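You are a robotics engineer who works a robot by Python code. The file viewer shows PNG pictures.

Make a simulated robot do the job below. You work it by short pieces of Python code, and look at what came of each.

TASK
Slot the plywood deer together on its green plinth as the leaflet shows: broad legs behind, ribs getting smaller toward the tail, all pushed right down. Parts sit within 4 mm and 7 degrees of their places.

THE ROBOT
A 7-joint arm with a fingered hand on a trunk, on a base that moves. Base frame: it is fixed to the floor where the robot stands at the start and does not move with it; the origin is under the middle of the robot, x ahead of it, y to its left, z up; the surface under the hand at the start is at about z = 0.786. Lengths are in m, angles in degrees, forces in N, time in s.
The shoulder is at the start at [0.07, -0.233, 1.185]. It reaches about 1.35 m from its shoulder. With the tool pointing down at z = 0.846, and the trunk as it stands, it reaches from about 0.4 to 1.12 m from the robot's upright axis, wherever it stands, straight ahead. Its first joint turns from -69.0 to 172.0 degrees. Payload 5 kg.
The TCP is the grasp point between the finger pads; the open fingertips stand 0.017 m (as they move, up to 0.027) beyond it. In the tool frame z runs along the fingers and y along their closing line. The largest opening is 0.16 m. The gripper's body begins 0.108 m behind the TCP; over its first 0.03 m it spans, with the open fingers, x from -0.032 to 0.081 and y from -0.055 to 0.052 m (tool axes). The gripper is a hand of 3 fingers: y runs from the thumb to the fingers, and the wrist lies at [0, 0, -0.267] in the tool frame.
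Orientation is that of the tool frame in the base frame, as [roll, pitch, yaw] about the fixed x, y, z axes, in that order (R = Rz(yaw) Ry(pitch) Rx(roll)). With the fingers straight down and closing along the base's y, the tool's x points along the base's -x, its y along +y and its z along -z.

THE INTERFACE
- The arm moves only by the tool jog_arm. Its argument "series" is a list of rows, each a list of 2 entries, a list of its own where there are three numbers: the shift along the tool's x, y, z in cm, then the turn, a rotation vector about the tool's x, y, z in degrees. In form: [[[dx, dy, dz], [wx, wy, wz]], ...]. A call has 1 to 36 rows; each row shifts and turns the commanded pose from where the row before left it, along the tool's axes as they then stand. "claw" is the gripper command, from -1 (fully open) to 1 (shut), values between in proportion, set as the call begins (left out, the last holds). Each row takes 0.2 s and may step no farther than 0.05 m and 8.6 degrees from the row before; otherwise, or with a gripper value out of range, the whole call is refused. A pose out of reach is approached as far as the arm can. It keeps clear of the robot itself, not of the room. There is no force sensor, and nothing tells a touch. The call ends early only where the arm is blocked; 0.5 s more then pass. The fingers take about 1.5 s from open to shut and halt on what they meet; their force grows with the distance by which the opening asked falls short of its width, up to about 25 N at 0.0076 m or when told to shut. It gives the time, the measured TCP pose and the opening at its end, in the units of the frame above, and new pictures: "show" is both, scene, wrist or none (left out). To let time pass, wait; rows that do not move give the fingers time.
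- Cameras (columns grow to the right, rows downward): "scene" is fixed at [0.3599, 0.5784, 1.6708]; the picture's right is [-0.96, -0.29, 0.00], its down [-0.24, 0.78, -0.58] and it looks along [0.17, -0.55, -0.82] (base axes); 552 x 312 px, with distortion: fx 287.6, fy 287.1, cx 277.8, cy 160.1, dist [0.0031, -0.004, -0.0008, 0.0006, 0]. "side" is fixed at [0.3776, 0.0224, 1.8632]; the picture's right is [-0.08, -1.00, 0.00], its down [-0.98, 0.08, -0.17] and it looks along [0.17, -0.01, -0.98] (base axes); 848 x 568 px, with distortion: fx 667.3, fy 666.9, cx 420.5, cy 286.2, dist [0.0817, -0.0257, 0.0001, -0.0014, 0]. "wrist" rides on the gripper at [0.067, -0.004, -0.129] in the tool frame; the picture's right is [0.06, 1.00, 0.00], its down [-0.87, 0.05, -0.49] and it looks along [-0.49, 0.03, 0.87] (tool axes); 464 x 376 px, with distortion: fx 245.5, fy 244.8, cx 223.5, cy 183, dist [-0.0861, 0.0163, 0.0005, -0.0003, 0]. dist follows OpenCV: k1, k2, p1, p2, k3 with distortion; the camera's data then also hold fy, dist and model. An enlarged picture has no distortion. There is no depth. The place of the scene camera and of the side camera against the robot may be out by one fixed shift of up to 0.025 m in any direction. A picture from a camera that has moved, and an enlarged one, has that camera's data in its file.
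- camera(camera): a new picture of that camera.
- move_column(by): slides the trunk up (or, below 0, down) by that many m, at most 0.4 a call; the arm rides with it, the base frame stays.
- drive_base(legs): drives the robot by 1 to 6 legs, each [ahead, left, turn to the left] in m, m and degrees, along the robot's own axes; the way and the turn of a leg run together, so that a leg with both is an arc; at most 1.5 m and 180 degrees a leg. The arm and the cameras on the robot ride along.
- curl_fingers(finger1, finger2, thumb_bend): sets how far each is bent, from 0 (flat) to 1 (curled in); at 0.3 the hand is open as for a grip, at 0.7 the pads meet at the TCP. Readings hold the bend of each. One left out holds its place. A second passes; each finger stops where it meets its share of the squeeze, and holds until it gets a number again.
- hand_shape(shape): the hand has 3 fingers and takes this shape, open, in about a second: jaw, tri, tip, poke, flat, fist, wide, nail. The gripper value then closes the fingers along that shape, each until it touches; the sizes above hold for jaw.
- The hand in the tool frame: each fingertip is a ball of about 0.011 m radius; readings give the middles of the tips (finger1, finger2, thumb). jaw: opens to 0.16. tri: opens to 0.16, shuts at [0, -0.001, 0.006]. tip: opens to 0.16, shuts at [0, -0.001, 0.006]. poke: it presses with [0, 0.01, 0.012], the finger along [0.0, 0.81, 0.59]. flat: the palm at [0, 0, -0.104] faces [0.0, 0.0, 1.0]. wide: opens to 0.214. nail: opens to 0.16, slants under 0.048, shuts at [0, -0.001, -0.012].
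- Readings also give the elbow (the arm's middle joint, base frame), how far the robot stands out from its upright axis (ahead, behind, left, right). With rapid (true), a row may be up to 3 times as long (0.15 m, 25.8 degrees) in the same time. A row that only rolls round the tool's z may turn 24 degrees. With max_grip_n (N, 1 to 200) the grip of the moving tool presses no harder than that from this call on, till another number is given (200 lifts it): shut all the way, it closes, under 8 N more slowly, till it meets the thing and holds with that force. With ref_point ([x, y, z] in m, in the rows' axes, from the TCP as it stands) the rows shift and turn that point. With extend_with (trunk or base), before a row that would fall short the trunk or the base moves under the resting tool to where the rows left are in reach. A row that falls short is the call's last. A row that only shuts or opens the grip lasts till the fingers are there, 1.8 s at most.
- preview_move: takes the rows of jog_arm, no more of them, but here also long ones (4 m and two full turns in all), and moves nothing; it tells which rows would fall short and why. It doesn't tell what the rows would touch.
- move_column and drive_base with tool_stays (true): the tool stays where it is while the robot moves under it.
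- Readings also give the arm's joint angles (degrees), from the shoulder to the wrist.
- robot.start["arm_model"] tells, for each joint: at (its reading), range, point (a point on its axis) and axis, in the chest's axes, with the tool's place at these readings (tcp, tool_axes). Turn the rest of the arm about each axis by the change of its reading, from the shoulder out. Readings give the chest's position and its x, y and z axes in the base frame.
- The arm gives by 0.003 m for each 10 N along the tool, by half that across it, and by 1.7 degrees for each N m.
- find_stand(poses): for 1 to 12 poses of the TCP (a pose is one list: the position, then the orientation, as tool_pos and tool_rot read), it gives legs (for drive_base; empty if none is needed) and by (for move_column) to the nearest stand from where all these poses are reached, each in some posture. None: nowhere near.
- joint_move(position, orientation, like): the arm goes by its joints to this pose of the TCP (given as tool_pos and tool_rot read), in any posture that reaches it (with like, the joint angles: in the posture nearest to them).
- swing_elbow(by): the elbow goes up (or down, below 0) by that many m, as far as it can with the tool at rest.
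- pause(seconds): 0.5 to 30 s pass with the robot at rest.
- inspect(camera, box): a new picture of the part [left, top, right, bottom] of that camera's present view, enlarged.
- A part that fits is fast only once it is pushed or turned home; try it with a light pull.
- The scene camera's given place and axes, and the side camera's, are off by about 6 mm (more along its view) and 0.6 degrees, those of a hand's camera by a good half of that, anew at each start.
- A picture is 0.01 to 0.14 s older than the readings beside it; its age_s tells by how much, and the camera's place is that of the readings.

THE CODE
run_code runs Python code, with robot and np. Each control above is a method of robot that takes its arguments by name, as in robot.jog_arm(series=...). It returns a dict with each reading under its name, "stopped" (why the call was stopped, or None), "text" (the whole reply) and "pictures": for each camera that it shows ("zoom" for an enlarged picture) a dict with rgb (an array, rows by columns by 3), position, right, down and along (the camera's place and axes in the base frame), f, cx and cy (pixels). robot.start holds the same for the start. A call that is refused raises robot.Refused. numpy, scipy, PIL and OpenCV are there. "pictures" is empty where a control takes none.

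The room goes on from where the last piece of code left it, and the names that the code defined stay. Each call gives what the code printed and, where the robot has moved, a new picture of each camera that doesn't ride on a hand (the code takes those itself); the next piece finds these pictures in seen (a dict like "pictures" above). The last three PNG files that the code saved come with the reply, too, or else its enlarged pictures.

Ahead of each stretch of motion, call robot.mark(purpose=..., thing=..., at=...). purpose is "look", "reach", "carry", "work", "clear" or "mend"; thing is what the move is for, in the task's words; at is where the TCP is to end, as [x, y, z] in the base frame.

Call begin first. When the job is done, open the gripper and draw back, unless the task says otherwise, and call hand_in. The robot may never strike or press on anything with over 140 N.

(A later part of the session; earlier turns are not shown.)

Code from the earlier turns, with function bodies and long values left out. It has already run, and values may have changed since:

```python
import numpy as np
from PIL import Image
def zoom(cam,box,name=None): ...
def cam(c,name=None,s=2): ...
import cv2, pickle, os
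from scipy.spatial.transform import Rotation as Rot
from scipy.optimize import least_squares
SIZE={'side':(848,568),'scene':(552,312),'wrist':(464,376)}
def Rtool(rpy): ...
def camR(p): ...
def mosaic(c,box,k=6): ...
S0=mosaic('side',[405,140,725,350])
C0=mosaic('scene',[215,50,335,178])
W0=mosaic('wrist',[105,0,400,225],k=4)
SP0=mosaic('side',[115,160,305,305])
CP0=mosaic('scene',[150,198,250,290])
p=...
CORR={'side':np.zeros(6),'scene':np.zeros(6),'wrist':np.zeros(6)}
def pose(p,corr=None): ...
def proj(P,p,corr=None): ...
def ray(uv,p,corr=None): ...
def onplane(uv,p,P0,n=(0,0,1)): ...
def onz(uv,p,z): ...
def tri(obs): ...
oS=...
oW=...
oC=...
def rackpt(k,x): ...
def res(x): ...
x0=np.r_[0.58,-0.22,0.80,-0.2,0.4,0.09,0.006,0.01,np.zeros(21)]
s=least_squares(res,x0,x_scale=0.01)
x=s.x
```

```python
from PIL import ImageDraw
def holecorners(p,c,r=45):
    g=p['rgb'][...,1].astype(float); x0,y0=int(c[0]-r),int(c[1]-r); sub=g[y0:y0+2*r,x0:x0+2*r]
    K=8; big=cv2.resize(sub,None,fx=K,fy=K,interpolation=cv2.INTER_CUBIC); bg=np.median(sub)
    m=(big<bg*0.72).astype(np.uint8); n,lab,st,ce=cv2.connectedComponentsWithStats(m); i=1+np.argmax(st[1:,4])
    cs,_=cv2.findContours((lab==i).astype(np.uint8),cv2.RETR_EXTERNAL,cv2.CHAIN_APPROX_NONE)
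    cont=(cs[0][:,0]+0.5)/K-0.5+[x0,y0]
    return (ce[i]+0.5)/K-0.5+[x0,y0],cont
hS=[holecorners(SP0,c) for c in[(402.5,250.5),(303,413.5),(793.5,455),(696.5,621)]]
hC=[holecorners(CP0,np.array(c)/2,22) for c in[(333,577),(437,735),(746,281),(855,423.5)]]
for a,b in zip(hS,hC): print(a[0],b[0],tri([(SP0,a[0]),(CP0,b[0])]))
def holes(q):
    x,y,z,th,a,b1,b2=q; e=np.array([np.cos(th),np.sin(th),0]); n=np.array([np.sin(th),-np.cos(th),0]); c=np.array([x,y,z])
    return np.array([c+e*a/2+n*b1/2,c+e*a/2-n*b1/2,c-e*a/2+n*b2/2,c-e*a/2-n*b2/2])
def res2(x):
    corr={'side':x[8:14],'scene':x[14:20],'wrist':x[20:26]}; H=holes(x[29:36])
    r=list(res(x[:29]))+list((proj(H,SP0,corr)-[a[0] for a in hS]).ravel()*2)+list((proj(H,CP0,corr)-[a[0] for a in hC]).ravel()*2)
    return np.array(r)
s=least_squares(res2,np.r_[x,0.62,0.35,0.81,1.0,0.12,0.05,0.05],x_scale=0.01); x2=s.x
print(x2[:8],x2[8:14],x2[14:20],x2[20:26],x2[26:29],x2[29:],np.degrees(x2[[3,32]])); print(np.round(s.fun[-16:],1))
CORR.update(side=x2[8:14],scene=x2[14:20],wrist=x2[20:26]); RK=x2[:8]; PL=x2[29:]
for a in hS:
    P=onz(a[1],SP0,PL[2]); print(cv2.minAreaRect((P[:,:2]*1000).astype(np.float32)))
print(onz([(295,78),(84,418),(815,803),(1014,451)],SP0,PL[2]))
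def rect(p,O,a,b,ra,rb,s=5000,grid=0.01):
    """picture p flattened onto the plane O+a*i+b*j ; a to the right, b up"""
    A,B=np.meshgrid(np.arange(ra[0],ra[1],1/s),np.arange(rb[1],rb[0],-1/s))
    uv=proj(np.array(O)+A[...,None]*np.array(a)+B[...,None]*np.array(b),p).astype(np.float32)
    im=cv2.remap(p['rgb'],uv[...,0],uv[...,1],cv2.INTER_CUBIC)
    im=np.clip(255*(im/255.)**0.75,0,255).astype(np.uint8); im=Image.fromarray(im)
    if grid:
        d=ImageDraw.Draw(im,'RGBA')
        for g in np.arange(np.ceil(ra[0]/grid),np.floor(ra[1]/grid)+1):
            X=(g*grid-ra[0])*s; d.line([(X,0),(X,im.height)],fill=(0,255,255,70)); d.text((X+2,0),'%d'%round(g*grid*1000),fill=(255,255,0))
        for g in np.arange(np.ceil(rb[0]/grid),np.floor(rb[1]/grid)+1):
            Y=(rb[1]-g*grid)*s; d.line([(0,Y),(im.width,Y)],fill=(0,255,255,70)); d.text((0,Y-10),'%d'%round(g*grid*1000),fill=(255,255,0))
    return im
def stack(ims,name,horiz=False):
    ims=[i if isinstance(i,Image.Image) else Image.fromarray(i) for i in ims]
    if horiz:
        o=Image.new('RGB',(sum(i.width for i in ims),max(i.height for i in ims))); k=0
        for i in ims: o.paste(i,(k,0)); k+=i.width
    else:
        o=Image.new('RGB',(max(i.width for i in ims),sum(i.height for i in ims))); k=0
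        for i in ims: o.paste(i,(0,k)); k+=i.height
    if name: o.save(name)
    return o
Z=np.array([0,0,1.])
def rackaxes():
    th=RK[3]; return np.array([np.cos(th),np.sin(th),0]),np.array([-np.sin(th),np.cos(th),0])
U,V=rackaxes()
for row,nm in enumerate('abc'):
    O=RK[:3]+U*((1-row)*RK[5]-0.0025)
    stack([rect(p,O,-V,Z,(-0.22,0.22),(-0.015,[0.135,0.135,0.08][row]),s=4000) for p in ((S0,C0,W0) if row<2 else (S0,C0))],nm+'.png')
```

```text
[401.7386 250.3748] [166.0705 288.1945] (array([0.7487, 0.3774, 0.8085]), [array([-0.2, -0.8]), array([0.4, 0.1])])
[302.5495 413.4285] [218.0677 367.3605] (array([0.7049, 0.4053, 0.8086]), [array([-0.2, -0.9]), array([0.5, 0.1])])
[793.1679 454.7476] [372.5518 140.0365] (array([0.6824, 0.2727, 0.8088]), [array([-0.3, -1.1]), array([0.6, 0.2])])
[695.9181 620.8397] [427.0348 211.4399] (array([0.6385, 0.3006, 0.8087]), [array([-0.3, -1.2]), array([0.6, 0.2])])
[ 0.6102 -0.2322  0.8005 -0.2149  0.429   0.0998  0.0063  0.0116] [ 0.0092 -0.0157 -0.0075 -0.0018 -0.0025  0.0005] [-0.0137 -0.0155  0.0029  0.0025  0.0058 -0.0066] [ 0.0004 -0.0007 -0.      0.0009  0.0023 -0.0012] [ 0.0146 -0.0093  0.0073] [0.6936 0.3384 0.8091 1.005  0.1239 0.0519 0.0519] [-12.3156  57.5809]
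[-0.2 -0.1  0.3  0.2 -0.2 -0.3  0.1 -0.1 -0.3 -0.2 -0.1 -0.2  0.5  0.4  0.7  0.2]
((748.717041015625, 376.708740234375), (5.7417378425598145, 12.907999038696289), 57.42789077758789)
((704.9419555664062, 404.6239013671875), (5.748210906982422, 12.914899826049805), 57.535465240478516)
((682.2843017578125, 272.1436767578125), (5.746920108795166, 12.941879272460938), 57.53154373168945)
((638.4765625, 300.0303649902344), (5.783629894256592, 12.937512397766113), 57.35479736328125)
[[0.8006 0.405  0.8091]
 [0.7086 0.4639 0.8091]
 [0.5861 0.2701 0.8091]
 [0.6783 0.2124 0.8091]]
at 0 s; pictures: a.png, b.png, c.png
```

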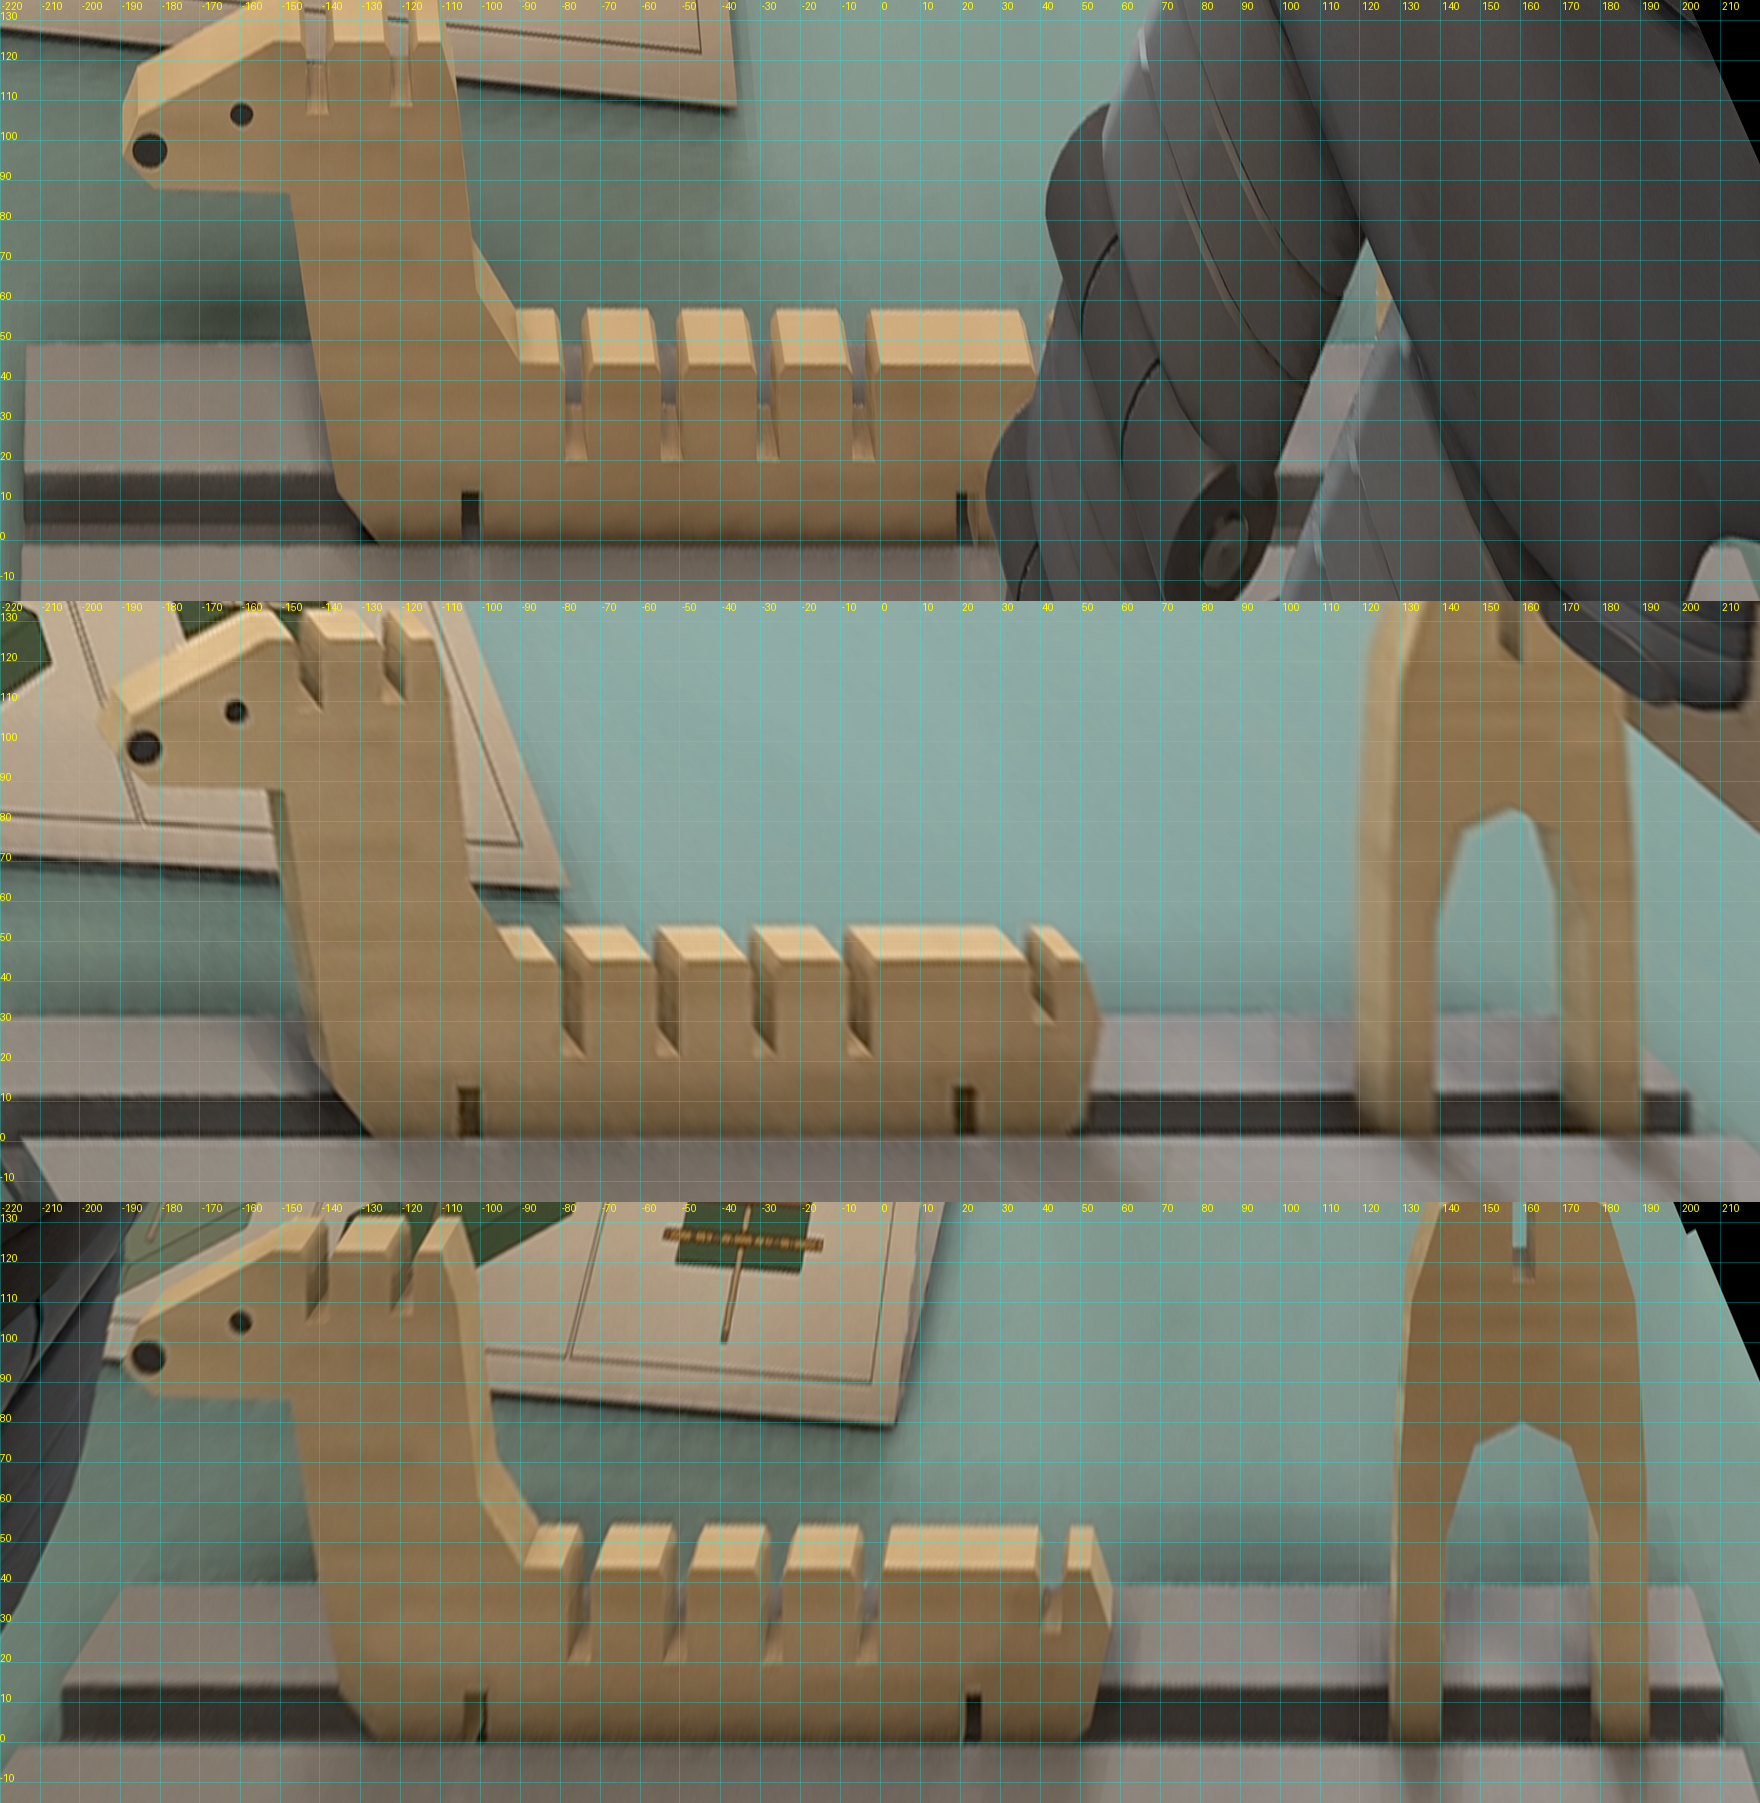

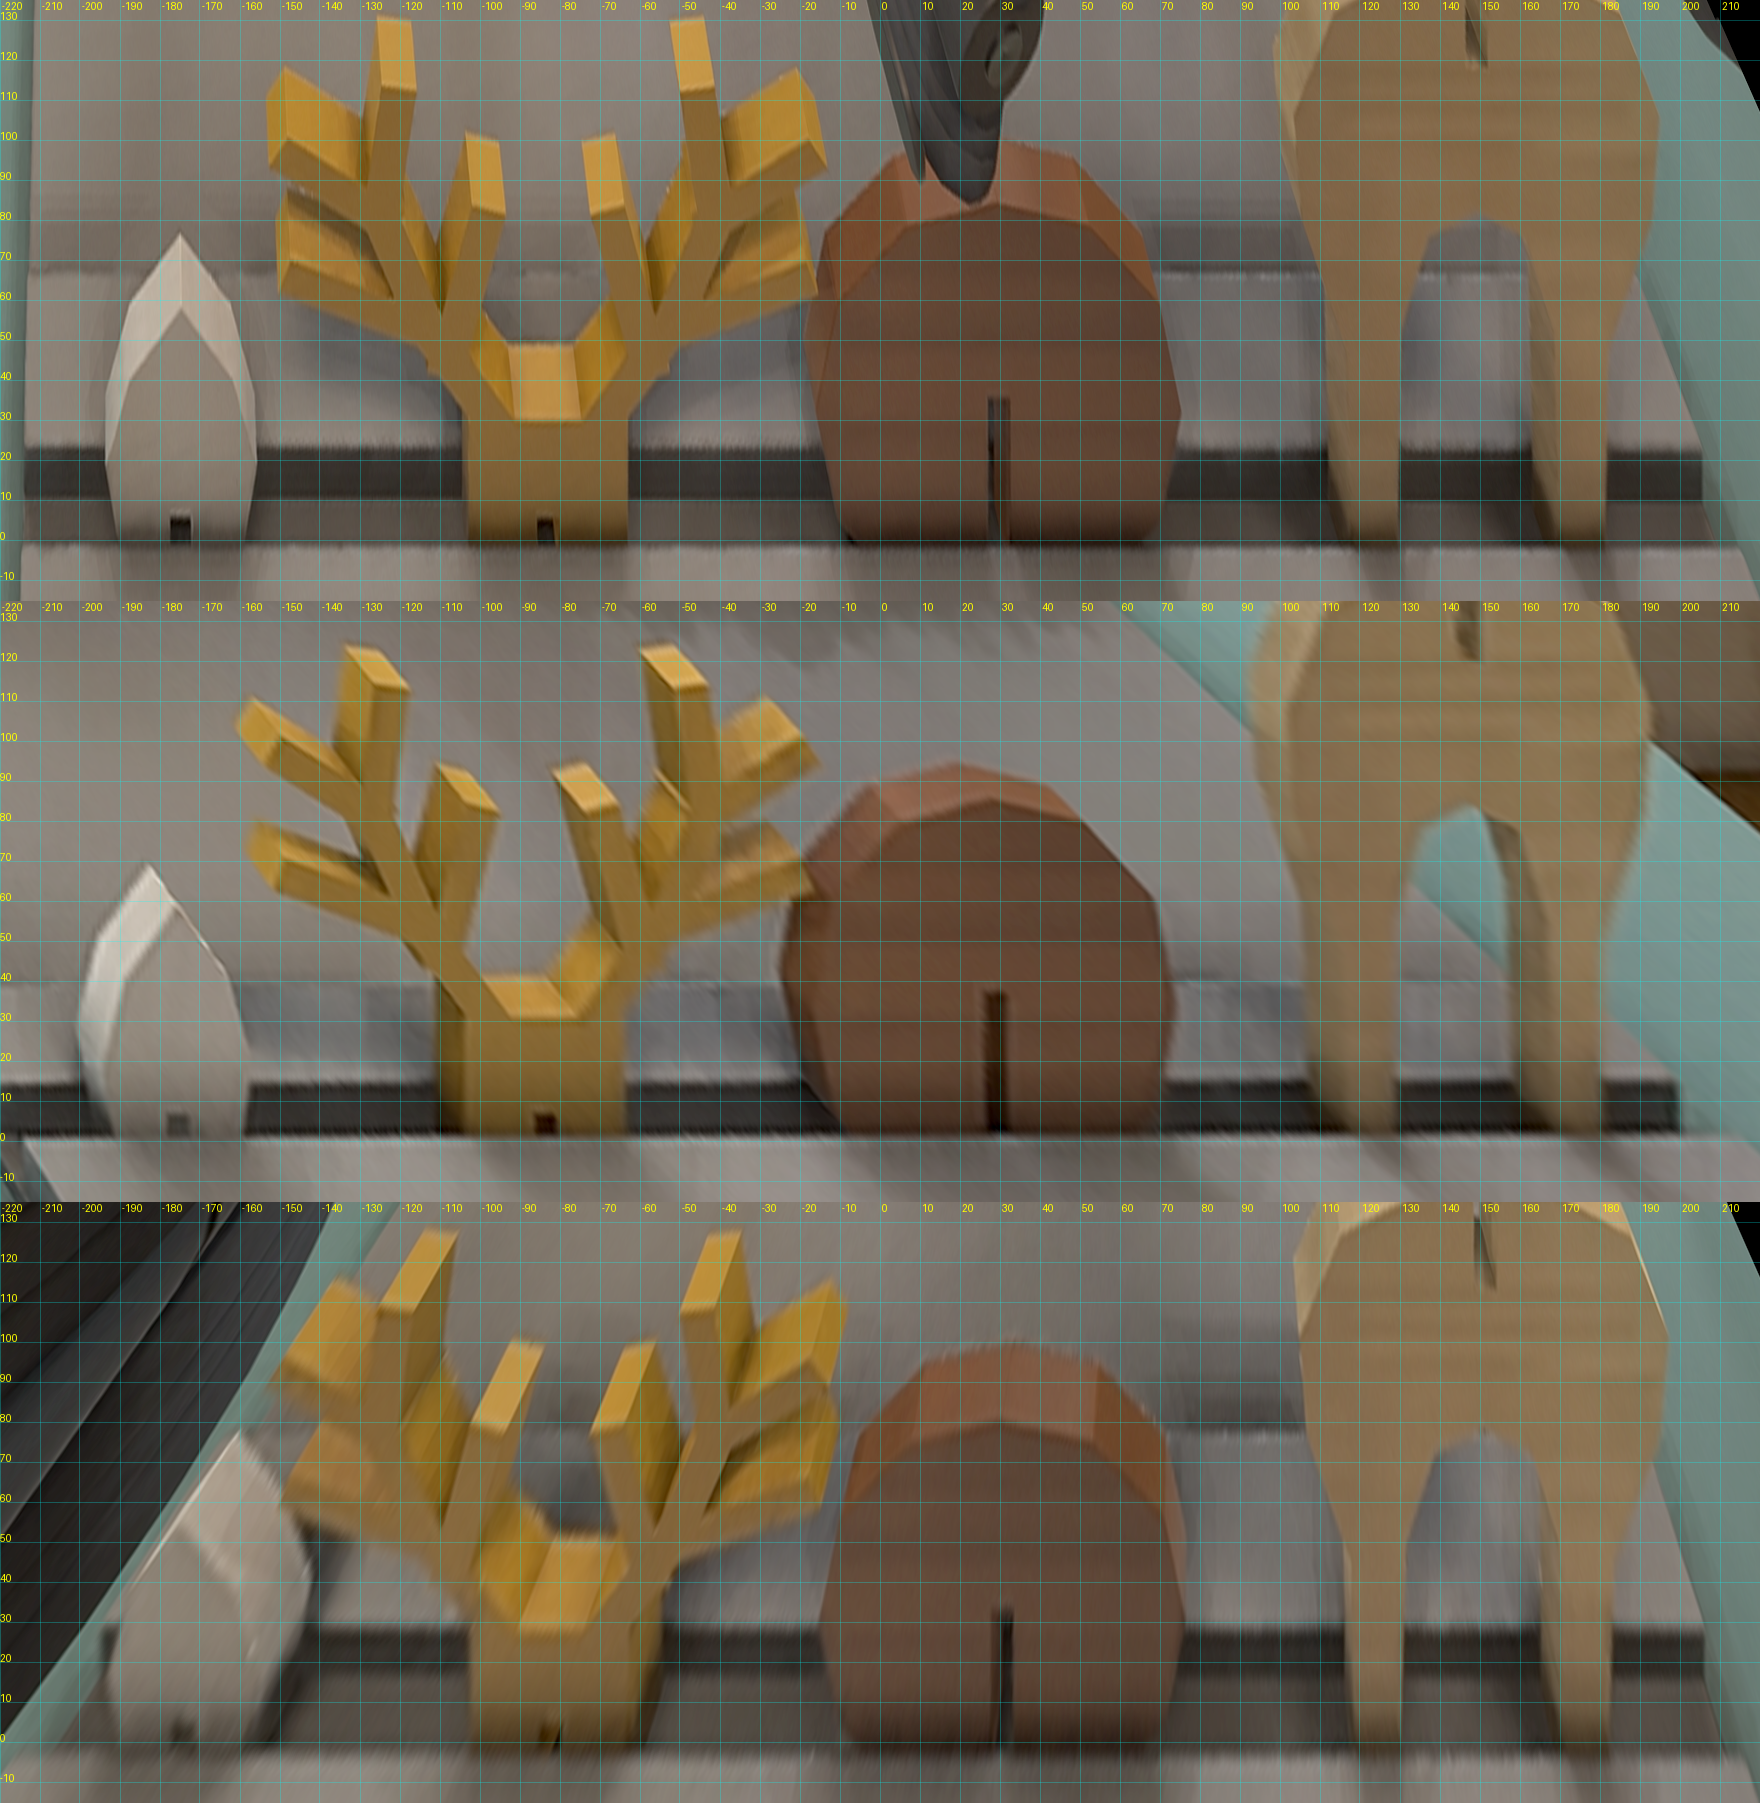

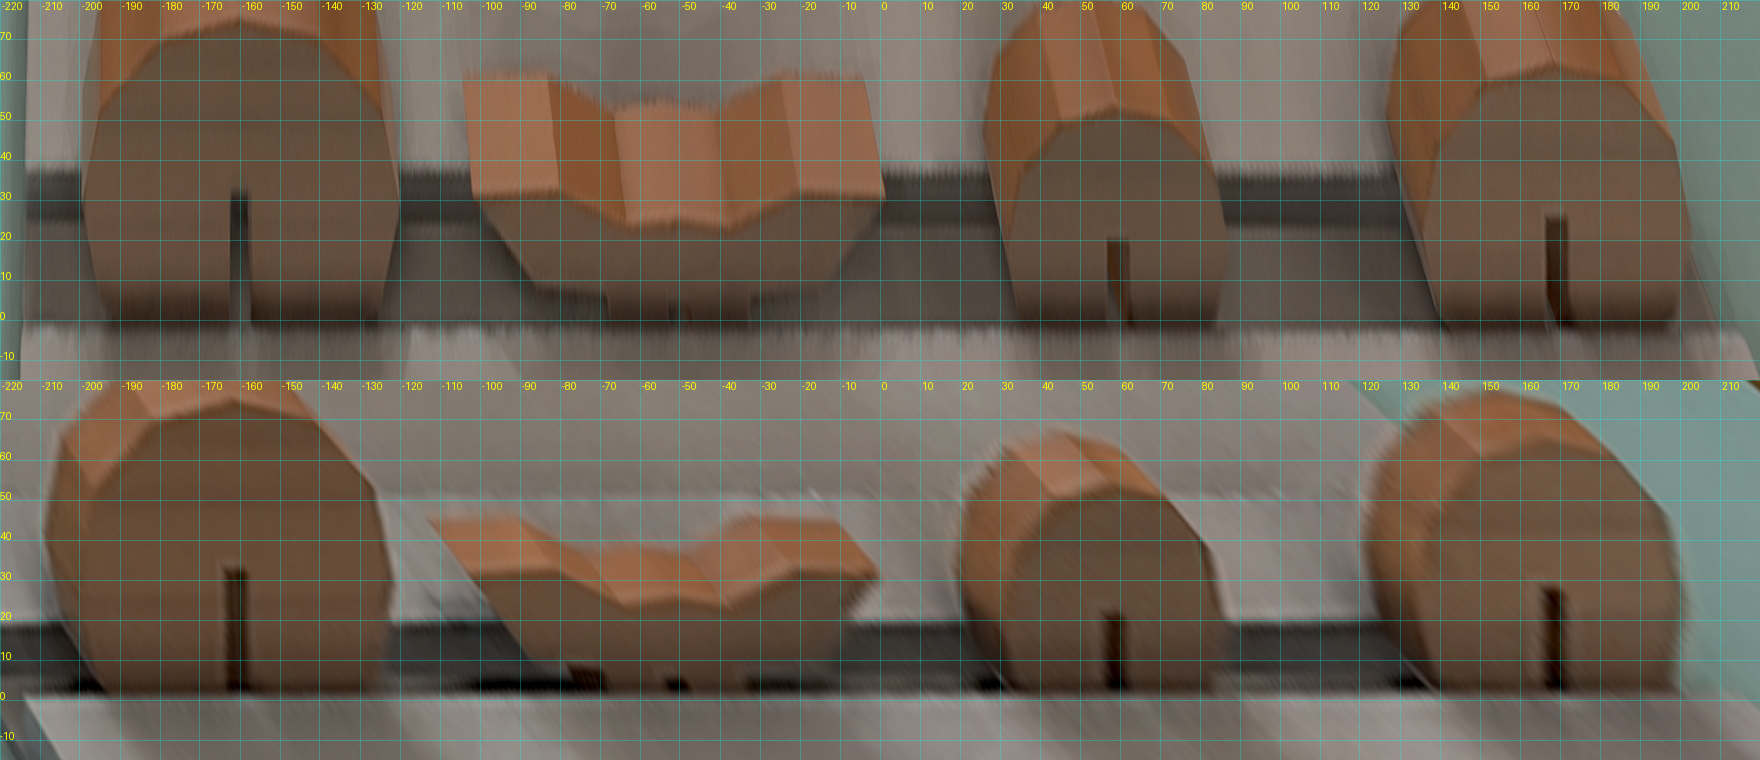

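```python
import time
ST={'p':np.array(robot.start['tool_pos']),'R':Rtool(robot.start['tool_rot'])}   # commanded pose as I track it
LOG=[]
def Rdown(phi,tilt=0):
    """tool x at azimuth phi, fingers down; tilt turns about the tool's y"""
    a=np.radians(phi); x=np.array([np.cos(a),np.sin(a),0]); z=-Z
    return np.array([x,np.cross(z,x),z]).T@Rot.from_euler('y',tilt,degrees=True).as_matrix()
def rows_for(poses,p=None,R=None):
    p=ST['p'] if p is None else p; R=ST['R'] if R is None else R; rows=[]
    for q,Q in poses:
        rows.append([list(map(float,R.T@(q-p)*100)),list(map(float,Rot.from_matrix(R.T@Q).as_rotvec(degrees=True)))]); p,R=q,Q
    return rows
def path(wps,v=0.04,w=7.0,blend=0.03,nmin=1,p=None,R=None):
    """smooth path through waypoints [(pos,R)], corners rounded, eased at both ends"""
    P=[ST['p'] if p is None else p]+[np.array(a,float) for a,_ in wps]; Rs=[ST['R'] if R is None else R]
    for _,b in wps: Rs.append(Rs[-1] if b is None else b)
    rv=np.array([Rot.from_matrix(r@Rs[0].T).as_rotvec(degrees=True) for r in Rs])
    X=np.c_[np.array(P),rv*v/w]
    seg=np.array([max(np.linalg.norm(d[:3]),np.linalg.norm(d[3:]),1e-9) for d in np.diff(X,axis=0)])
    pts=[X[0]]
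    for i in range(1,len(X)-1):
        b0=min(blend,seg[i-1]*(0.5 if i>1 else 0.6)); b1=min(blend*2,seg[i]*0.5) if i<len(X)-2 else min(blend,seg[i]*0.6)
        A=X[i]+(X[i-1]-X[i])*b0/seg[i-1]; B=X[i]+(X[i+1]-X[i])*b1/seg[i]
        for t in np.linspace(0,1,12): pts.append((1-t)**2*A+2*t*(1-t)*X[i]+t*t*B)
    pts.append(X[-1]); pts=np.array(pts)
    d=np.diff(pts,axis=0); s=np.r_[0,np.cumsum(np.maximum(np.linalg.norm(d[:,:3],axis=1),np.linalg.norm(d[:,3:],axis=1))+1e-12)]
    n=nmin
    while True:
        wt=np.minimum(1,np.minimum((np.arange(n)+1)/2.5,(n-np.arange(n))/3.0))
        if s[-1]*wt.max()/wt.sum()<=v: break
        n+=1
    out=[]
    for si in np.cumsum(wt)/wt.sum()*s[-1]:
        x=np.array([np.interp(si,s,pts[:,k]) for k in range(6)])
        out.append((x[:3],Rot.from_rotvec(x[3:]*w/v,degrees=True).as_matrix()@Rs[0]))
    return out
def run(poses,claw=None,quiet=False,**kw):
    global LAST
    rows=rows_for(poses) if poses else [[[0,0,0],[0,0,0]]]
    if claw is not None: kw['claw']=float(claw)
    assert len(rows)<=36,len(rows)
    r=robot.jog_arm(series=rows,**kw); LAST=r
    if poses: ST['p'],ST['R']=poses[-1]
    LOG.append((ST['p'].copy(),ST['R'].copy(),{k:v for k,v in r.items() if k!='pictures'}))
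    e=np.array(r['tool_pos'])-ST['p']; er=Rot.from_matrix(Rtool(r['tool_rot'])@ST['R'].T).as_rotvec(degrees=True)
    print('t',r['clock'],'rows',len(rows),'pos',r['tool_pos'],'err mm',np.round(e*1000,1),'rot err',np.round(er,2),'grip',r['grip_width'],'stopped',r['stopped'])
    if not quiet: print('  q',r['joint angles'],'elbow',r['elbow'],'tips',r['fingertips'])
    return r
def clawfor(w): return 1-w/0.08
def rackP(row,s,h): return RK[:3]+U*(1-row)*RK[5]-V*s+Z*h
PHI_R=np.degrees(RK[3])+270; PHI_P=np.degrees(PL[3])+270
# leaflet corners
sd=cam('side'); 
LS=mosaic('side',[300,0,620,180],k=3); LC=mosaic('scene',[115,40,255,185],k=4)
stack([LS['rgb'],LC['rgb']],'a.png',True)
O=RK[:3]+U*(RK[5]-0.0025); O1=RK[:3]+U*(-0.0025)
stack([stack([rect(p,O,-V,Z,(0.11,0.21),(-0.01,0.16),s=5000) for p in (C0,W0)],None,True),stack([rect(p,O1,-V,Z,(0.095,0.205),(-0.01,0.16),s=5000) for p in (S0,C0,W0)],None,True)],'b.png')
g=rackP(0,0.159,0.111)
ps=path([(g+Z*0.065,Rdown(PHI_R))])
print(g,len(ps)); print(robot.preview_move(series=rows_for(ps))['text'])
print(robot.preview_move(series=rows_for([(g+Z*0.065,Rdown(PHI_R)),(g,Rdown(PHI_R)),(g+Z*0.15,Rdown(PHI_R)),(PL[:3]+Z*0.2,Rdown(PHI_P)),(holes(PL)[:2].mean(0)+Z*0.1,Rdown(PHI_P))]))['text'])
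```

```text
[ 0.6738 -0.4089  0.9115] 13
every row is in reach
fingertips at the last pose, as now bent (base frame): [[0.582, -0.403, 0.969], [0.588, -0.374, 0.969], [0.763, -0.427, 0.971]]
would fall short: row 4, 5 (row 4: joint 2, 5 at its end (1 is at the shoulder); short by 0.457 m and 43.0 degrees; another posture of the arm reaches the last pose; with extend_with the robot looks for a place from which the rows are in reach)
fingertips at the last pose, as now bent (base frame): [[0.691, 0.308, 0.902], [0.665, 0.324, 0.901], [0.776, 0.469, 0.903]]
at 0 s; pictures: scene, side, a.png, b.png
```

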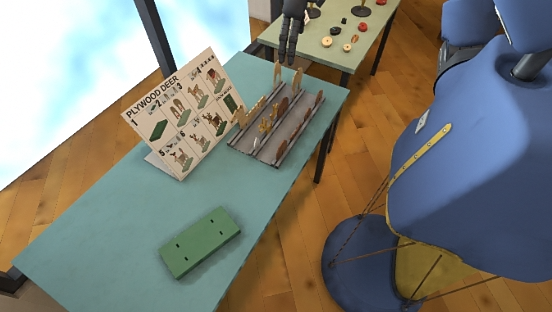

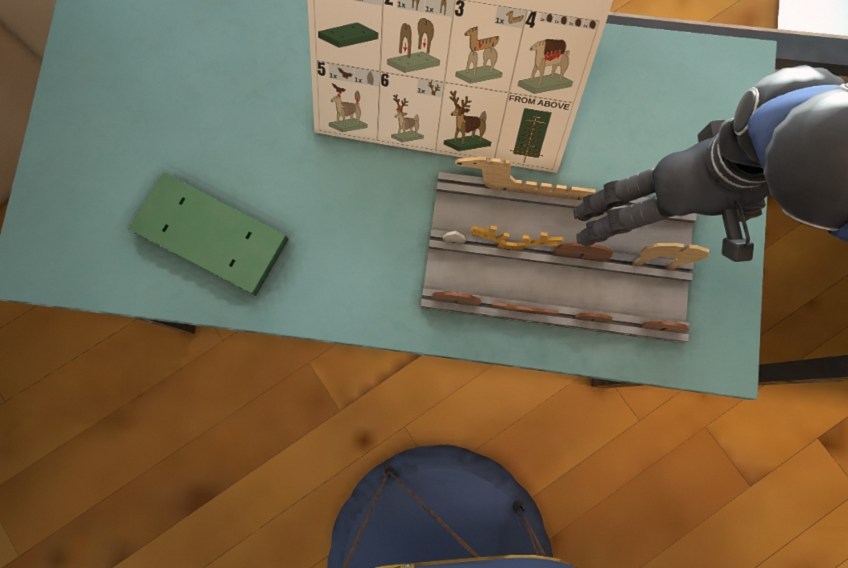

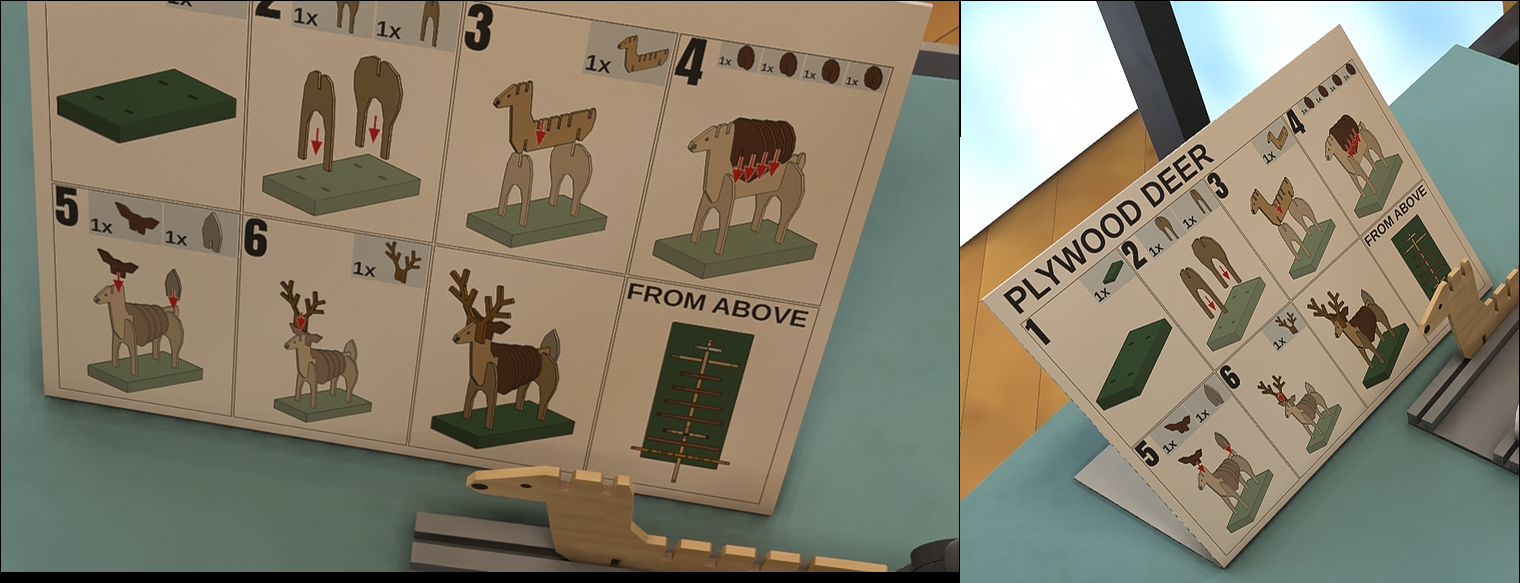

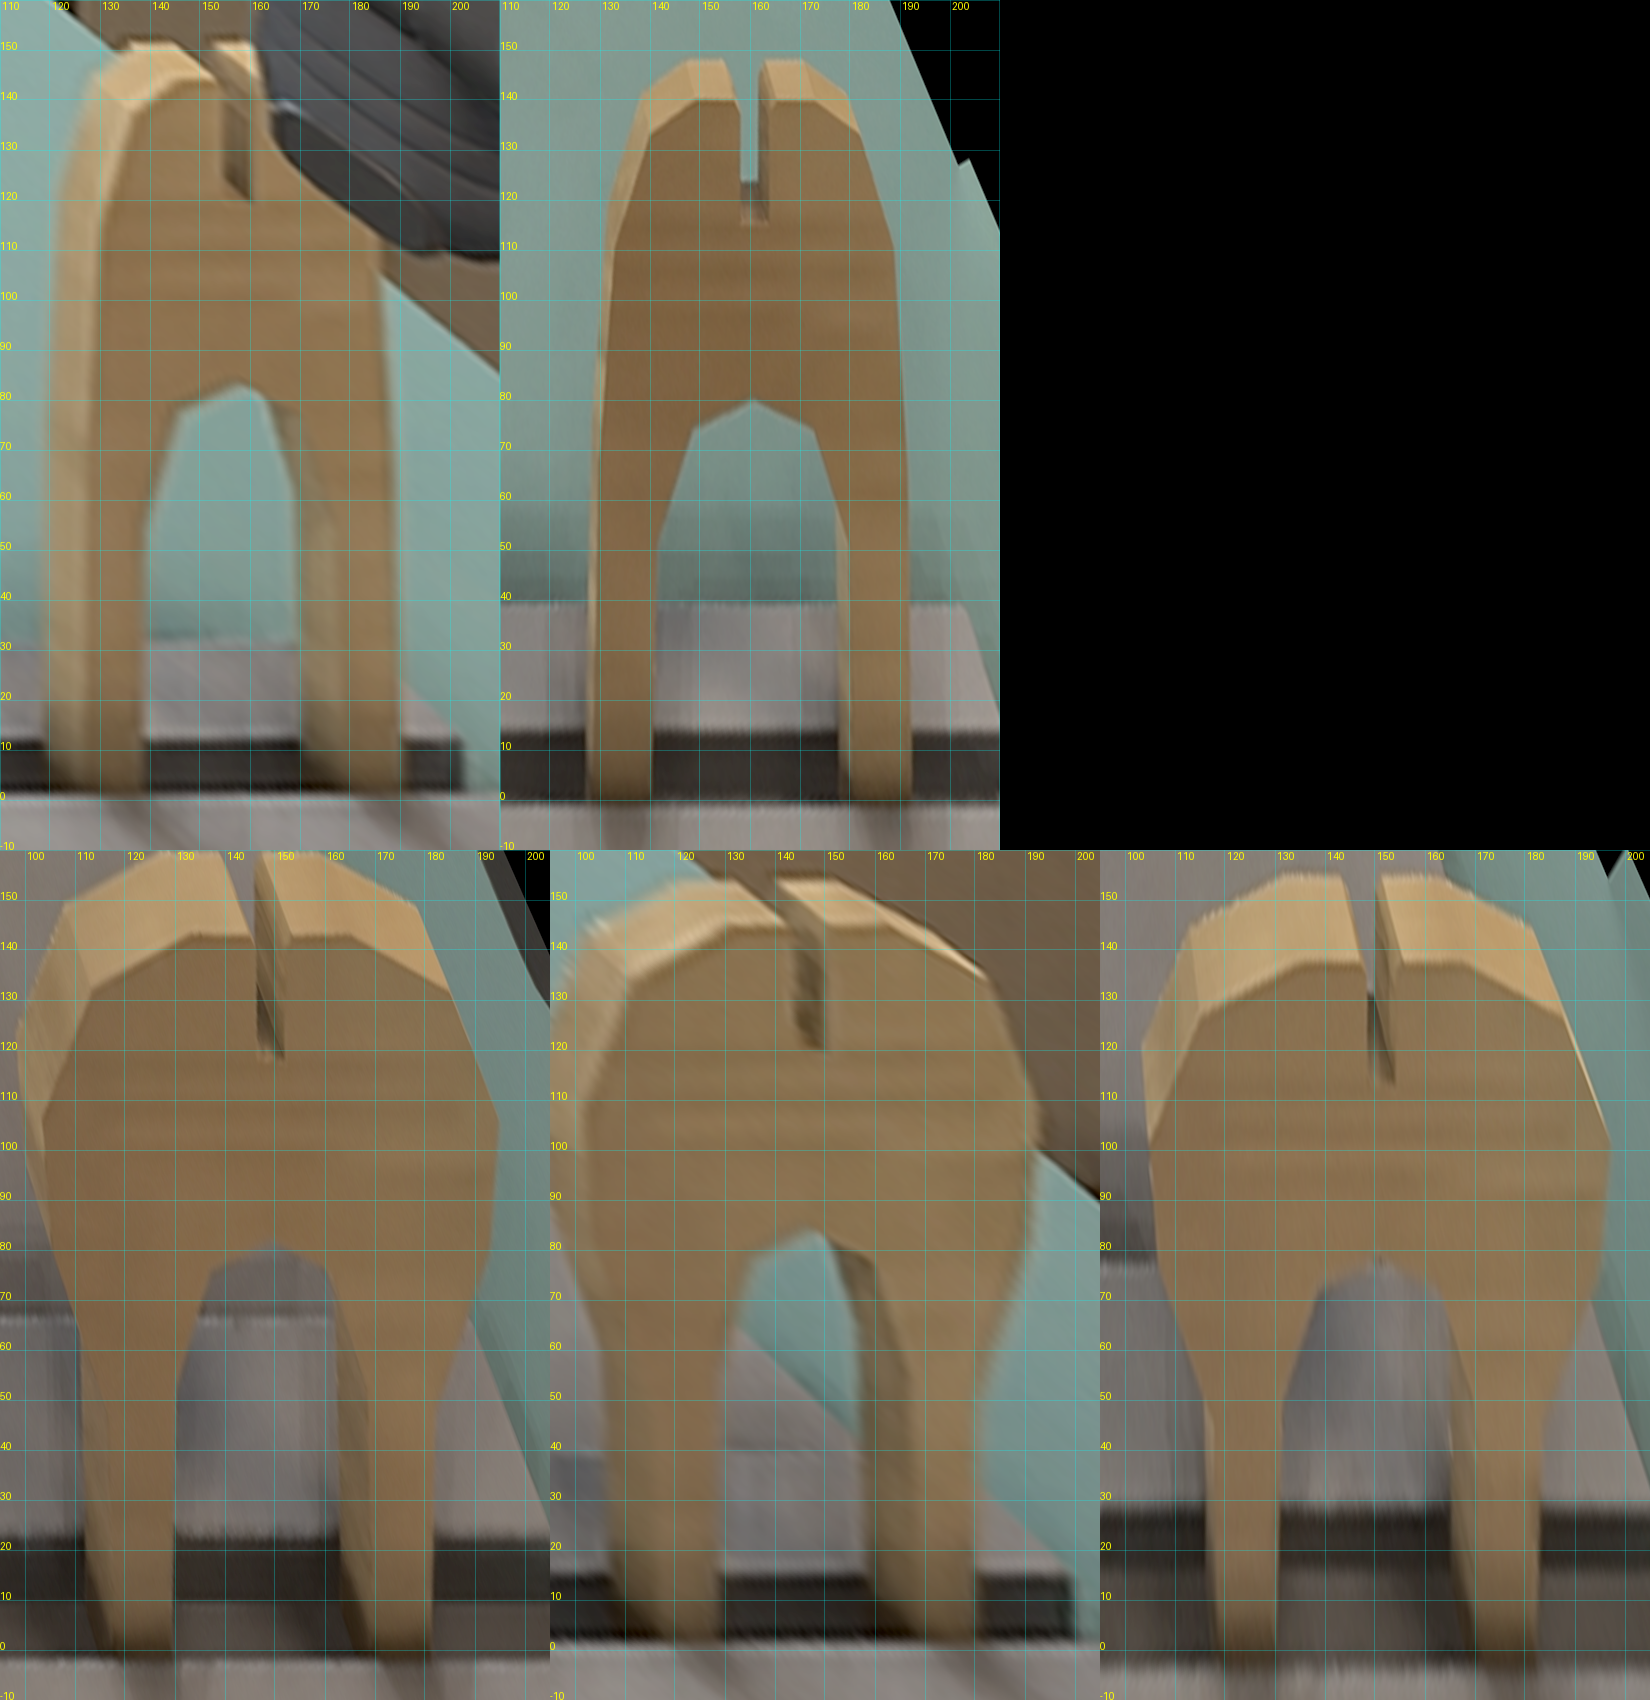

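```python
AM=robot.start['arm_model']; Q0=np.array(AM['at']); QR=np.array(AM['range']); AP=np.array(AM['point']); AA=np.array(AM['axis']); AA/=np.linalg.norm(AA,axis=1)[:,None]
TA=np.array(AM['tool_axes']).T; TC=np.array(AM['tcp'])
def rodr(a,t):
    K=np.array([[0,-a[2],a[1]],[a[2],0,-a[0]],[-a[1],a[0],0]]); return np.eye(3)+np.sin(t)*K+(1-np.cos(t))*K@K
def fk(q):
    R=np.eye(3); t=np.zeros(3); pts=[];ax=[]
    for i in range(7):
        pts.append(R@AP[i]+t); ax.append(R@AA[i])
        Ri=rodr(AA[i],np.radians(q[i]-Q0[i])); t=t+R@(AP[i]-Ri@AP[i]); R=R@Ri
    return R@TC+t,R@TA,np.array(pts),np.array(ax)
def ik(p,R,q,it=60):
    q=np.array(q,float)
    for _ in range(it):
        pp,RR,pts,ax=fk(q); e=np.r_[p-pp,0.3*Rot.from_matrix(R@RR.T).as_rotvec()]
        if np.linalg.norm(e)<1e-5: return q,True
        J=np.r_[np.cross(ax,pp-pts).T,0.3*ax.T]
        dq=J.T@np.linalg.solve(J@J.T+1e-5*np.eye(6),e); m=np.abs(dq).max()
        q=q+np.degrees(dq)*min(1,0.4/m)
    return q,False
def tochest(p,R,stand):
    x,y,h,dz=stand; Rc=Rot.from_euler('z',h,degrees=True).as_matrix(); c=np.array([x+.0034,y-.0053,1.1849+dz])
    return Rc.T@(p-c),Rc.T@R,Rc,c
def wrap(q): 
    mid=QR.mean(1); return (q-mid+180)%360-180+mid
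def margin(q): return np.minimum(q-QR[:,0],QR[:,1]-q).min()
def selfmotion(p,R,q,step=4,n=260):
    q,ok=ik(p,R,q,200); out=[]
    if not ok: return out
    prev=None
    for k in range(n):
        pp,RR,pts,ax=fk(q); J=np.r_[np.cross(ax,pp-pts).T,0.3*ax.T]; nv=np.linalg.svd(J)[2][-1]
        if prev is not None and nv@prev<0: nv=-nv
        prev=nv; out.append((wrap(q),pts)); q,ok=ik(p,R,q+nv*step,10)
    return out
print(np.round(fk(Q0)[2],3))
targets={'fleg':(rackP(0,.159,.111),Rdown(PHI_R)),'ribN_r':(rackP(2,.168,.05),Rdown(PHI_R)),'ribN_l':(rackP(2,-.16,.06),Rdown(PHI_R)),'pl':(PL[:3]+Z*.15,Rdown(PHI_P))}
for stand in [(0,0,0,0),(0,0,0,0.3)]:
  for n in('fleg','pl'):
    p,R,Rc,c=tochest(*targets[n],stand); sm=selfmotion(p,R,Q0,step=10,n=90)
    print(stand,n)
    for q,pts in sm:
        if margin(q)>-3: print('   ',np.round(q),'m',round(margin(q)),'elbow',np.round(Rc@pts[3]+c,2))
print(tri([(LS,(772,513)),(LC,(1501-960,273))]),tri([(LS,(932,4)),(LC,(1340-960,25))]),tri([(LS,(45,394)),(LC,(1224-960,568))]),onz((772,513),LS,0.787))
```

```text
[[ 0.067 -0.14   0.001]
 [ 0.067 -0.228  0.002]
 [ 0.107 -0.325  0.134]
 [ 0.236 -0.535  0.442]
 [ 0.512 -0.256  0.277]
 [ 0.57  -0.273  0.204]
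 [ 0.57  -0.274  0.149]]
(0, 0, 0, 0) fleg
    [-35. 144.  14. 116. -41.  24. -17.] m 3 elbow [ 0.36 -0.56  1.54]
    [-34. 148.   9. 116. -35.  25. -15.] m -1 elbow [ 0.37 -0.52  1.57]
    [-64. 121.  65. 113. -83.  11. -26.] m 1 elbow [ 0.36 -0.7   1.32]
    [-59. 122.  58. 113. -79.  13. -25.] m 5 elbow [ 0.36 -0.69  1.34]
    [-54. 124.  50. 114. -74.  15. -25.] m 10 elbow [ 0.36 -0.68  1.37]
    [-49. 126.  44. 114. -70.  16. -24.] m 14 elbow [ 0.36 -0.67  1.4 ]
    [-45. 129.  37. 115. -65.  18. -23.] m 18 elbow [ 0.36 -0.65  1.43]
    [-42. 132.  30. 115. -59.  19. -21.] m 15 elbow [ 0.36 -0.63  1.46]
    [-39. 136.  24. 115. -53.  21. -20.] m 11 elbow [ 0.36 -0.61  1.49]
    [-37. 140.  18. 116. -47.  22. -18.] m 7 elbow [ 0.36 -0.58  1.52]
    [-35. 144.  13. 116. -40.  24. -16.] m 3 elbow [ 0.36 -0.55  1.55]
    [-34. 149.   8. 116. -33.  25. -14.] m -2 elbow [ 0.37 -0.52  1.57]
(0, 0, 0, 0) pl
(0, 0, 0, 0.3) fleg
    [-66. 145.  16. 107. -28.   5. -17.] m 0 elbow [ 0.51 -0.55  1.64]
    [-65. 149.  11. 107. -22.   6. -14.] m -2 elbow [ 0.53 -0.51  1.66]
    [-67. 142.  19. 107. -32.   4. -18.] m -1 elbow [ 0.5  -0.57  1.63]
    [-66. 147.  14. 107. -26.   5. -16.] m 0 elbow [ 0.52 -0.53  1.65]
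(0, 0, 0, 0.3) pl
(array([ 0.744 , -0.2413,  0.8134]), [array([0.6, 3.5]), array([-1.7, -0.6])]) (array([ 0.9019, -0.2863,  1.0434]), [array([-0.1, -0.3]), array([0.2, 0.1])]) (array([0.8615, 0.158 , 0.7842]), [array([-0.1, -0.4]), array([0.2, 0.1])]) [ 0.7549 -0.2475  0.787 ]
at 0 s; pictures: none, as the robot has not moved
```

```python
def ikopt(p,R,q,it=40):
    q,ok=ik(p,R,q,60)
    for k in range(it):
        pp,RR,pts,ax=fk(q); J=np.r_[np.cross(ax,pp-pts).T,0.3*ax.T]; nv=np.linalg.svd(J)[2][-1]
        g=(np.exp(-(q-QR[:,0])/8)-np.exp(-(QR[:,1]-q)/8)); g=g/np.abs(g).sum()
        d=nv@g
        if abs(d)<0.01: break
        q,ok=ik(p,R,q+nv*np.clip(d*18,-8,8),6)
    return q,ok
targets={'fleg':(rackP(0,.159,.111),Rdown(PHI_R)),'ribN_r':(rackP(2,.168,.05),Rdown(PHI_R)),'ribN_l':(rackP(2,-.16,.06),Rdown(PHI_R)),'ribN_lup':(rackP(2,-.16,.25),Rdown(PHI_R)),'pl':(PL[:3]+Z*.12,Rdown(PHI_P)),'plup':(PL[:3]+Z*.3,Rdown(PHI_P))}
import itertools
t0=time.time(); out=[]
for stand in itertools.product([0.0],[0,0.15,0.3],[0,20,40],[0,0.15,0.3]):
    q=Q0.copy(); ms=[]; qs=[]
    for n,(p,R) in targets.items():
        pc,Rc_,Rc,c=tochest(p,R,stand); q,ok=ikopt(pc,Rc_,q,25); ms.append(margin(q) if ok else -99); qs.append(q)
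    out.append((min(ms),stand,ms,qs))
    if time.time()-t0>100: break
out.sort(key=lambda a:-a[0])
for o in out: print(round(o[0]),o[1],np.round(o[2]),np.round(o[3][0]),np.round(o[3][4]))
print(time.time()-t0)
print(robot.find_stand(poses=[list(map(float,p))+list(map(float,Rot.from_matrix(R).as_euler('xyz',degrees=True))) for p,R in targets.values()])['text'])
```

```text
7 (0.0, 0.3, 20, 0.3) [44. 35. 20.  7. 23. 20.] [-10. 103. -40.  91. -40.  12. -55.] [  93.   37. -121.  110.  -61.   -7.  -58.]
4 (0.0, 0.3, 40, 0.3) [36. 38. 16.  4. 19. 11.] [  8. 111. -95.  92.  -5.  19. -41.] [  90.   65. -118.  119.  -65.  -13.  -57.]
4 (0.0, 0.15, 20, 0.3) [38. 23. 17.  4. 24. 23.] [-21. 101. -21. 104. -46.   1. -43.] [  94.   21. -121.  100.  -60.   -1.  -51.]
3 (0.0, 0.3, 20, 0) [24. 18.  4.  6.  4.  3.] [ 11. 123. -45. 100. -54.  27. -55.] [-54. 143.  53. 119. -65.  19. -51.]
2 (0.0, 0, 20, 0.15) [23.  3.  9.  2. 24. 24.] [-22. 114. -10. 121. -51.   5. -23.] [ 107.    7. -122.   92.  -60.   16.  -43.]
1 (0.0, 0.3, 40, 0) [13.  3.  1.  3. 15. 14.] [ 42. 134. -83.  99. -55.  27. -63.] [-30. 126.  23. 129. -61.  17. -47.]
0 (0.0, 0.3, 20, 0.15) [33. 27.  9.  3.  0.  4.] [  4. 114. -47.  98. -45.  18. -53.] [-63. 147.  45. 117. -54.   7. -50.]
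0 (0.0, 0.3, 40, 0.15) [22. 25.  6.  0. 17. 15.] [ 33. 125. -94.  98. -32.  22. -54.] [-47. 126.  22. 127. -52.   3. -48.]
-1 (0.0, 0.15, 20, 0.15) [33. 13.  5. -1. 24. 23.] [ -3. 114. -34. 111. -48.  10. -39.] [ 109.   22. -123.  107.  -60.   10.  -45.]
-2 (0.0, 0, 40, 0.3) [27. 13. 13. -2. 23. 21.] [ 18. 109. -75. 117. -32.  -4. -29.] [  93.   32. -121.   98.  -61.   -1.  -43.]
-2 (0.0, 0.15, 40, 0.3) [34. 23. 12. -2. 22. 17.] [ 21. 113. -89. 107. -22.   6. -40.] [  93.   48. -121.  111.  -62.   -8.  -47.]
-4 (0.0, 0.15, 20, 0) [25.  8. -4.  2. 23. 21.] [  8. 122. -33. 113. -56.  21. -40.] [ 123.   22. -124.  109.  -61.   22.  -44.]
-6 (0.0, 0.15, 40, 0) [13.  0. -6. -4. 11.  8.] [ 44. 134. -74. 114. -60.  20. -47.] [-47. 136.  43. 120. -63.  19. -39.]
-7 (0.0, 0.15, 40, 0.15) [22. 14.  0. -7.  7. 11.] [ 39. 125. -86. 113. -43.  11. -45.] [-58. 140.  36. 119. -51.   7. -39.]
-7 (0.0, 0, 40, 0.15) [20.  2.  0. -7. 21. 19.] [ 32. 121. -73. 124. -47.   4. -28.] [ 108.   33. -124.  104.  -63.    9.  -38.]
-10 (0.0, 0, 40, 0) [ 17.  -5. -10.  -9.  19.  16.] [ 39. 130. -61. 126. -60.  16. -29.] [ 123.   32. -127.  106.  -65.   22.  -37.]
-16 (0.0, 0.3, 0, 0) [ 22.  25.  11.  13. -16. -16.] [-32. 125.   6.  94. -57.  28. -53.] [-68. 163.  73. 106. -74.  18. -60.]
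-18 (0.0, 0.3, 0, 0.15) [ 19.  30.   9.  11. -18. -15.] [-47. 123.   9.  93. -47.  21. -50.] [-76. 165.  65. 105. -66.   8. -59.]
-22 (0.0, 0.3, 0, 0.3) [  2.   9.  -6.  13. -22. -17.] [-64. 130.   5.  87. -26.  19. -42.] [-84. 169.  56.  99. -56.   1. -61.]
-23 (0.0, 0, 20, 0) [ 21.  -3.   3.   5. -22. -23.] [ -4. 122. -13. 123. -58.  17. -22.] [-71. 169.  75.  91. -78.  18. -48.]
-26 (0.0, 0, 20, 0.3) [ 16.   9. -11.   5. -26. -22.] [-50. 114.   2. 114. -38.  -3. -24.] [-87. 173.  59.  85. -60.   6. -49.]
-30 (0.0, 0.15, 0, 0) [ 20.  12.   6.   8. -30. -30.] [-35. 127.  17. 107. -59.  22. -38.] [-73. 177.  80.  93. -80.  17. -58.]
-31 (0.0, 0.15, 0, 0.15) [ 17.  17.  -0.   7. -31. -29.] [-49. 127.  17. 105. -47.  14. -36.] [-84. 178.  76.  92. -75.   6. -58.]
-33 (0.0, 0.15, 0, 0.3) [  2.   1. -12.   2. -33. -30.] [-64. 136.  10.  99. -28.  10. -31.] [-91. 180.  67.  86. -66.   0. -61.]
-46 (0.0, 0, 0, 0.15) [ 11.   9. -12.  -6. -46. -45.] [-55. 135.  27. 113. -48.   9. -20.] [-87. 193.  80.  73. -80.   6. -62.]
-46 (0.0, 0, 0, 0) [ 15.   4.  -7.  -4. -45. -46.] [-43. 132.  32. 115. -61.  19. -22.] [-73. 192.  80.  75. -81.  19. -60.]
-47 (0.0, 0, 0, 0.3) [ -1.  -6. -18. -11. -47. -45.] [-67. 143.  19. 107. -31.   4. -18.] [-98. 194.  75.  66. -75.  -1. -66.]
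3.2307846546173096
legs: []
by: 0.0
at 0 s; pictures: scene, side
```

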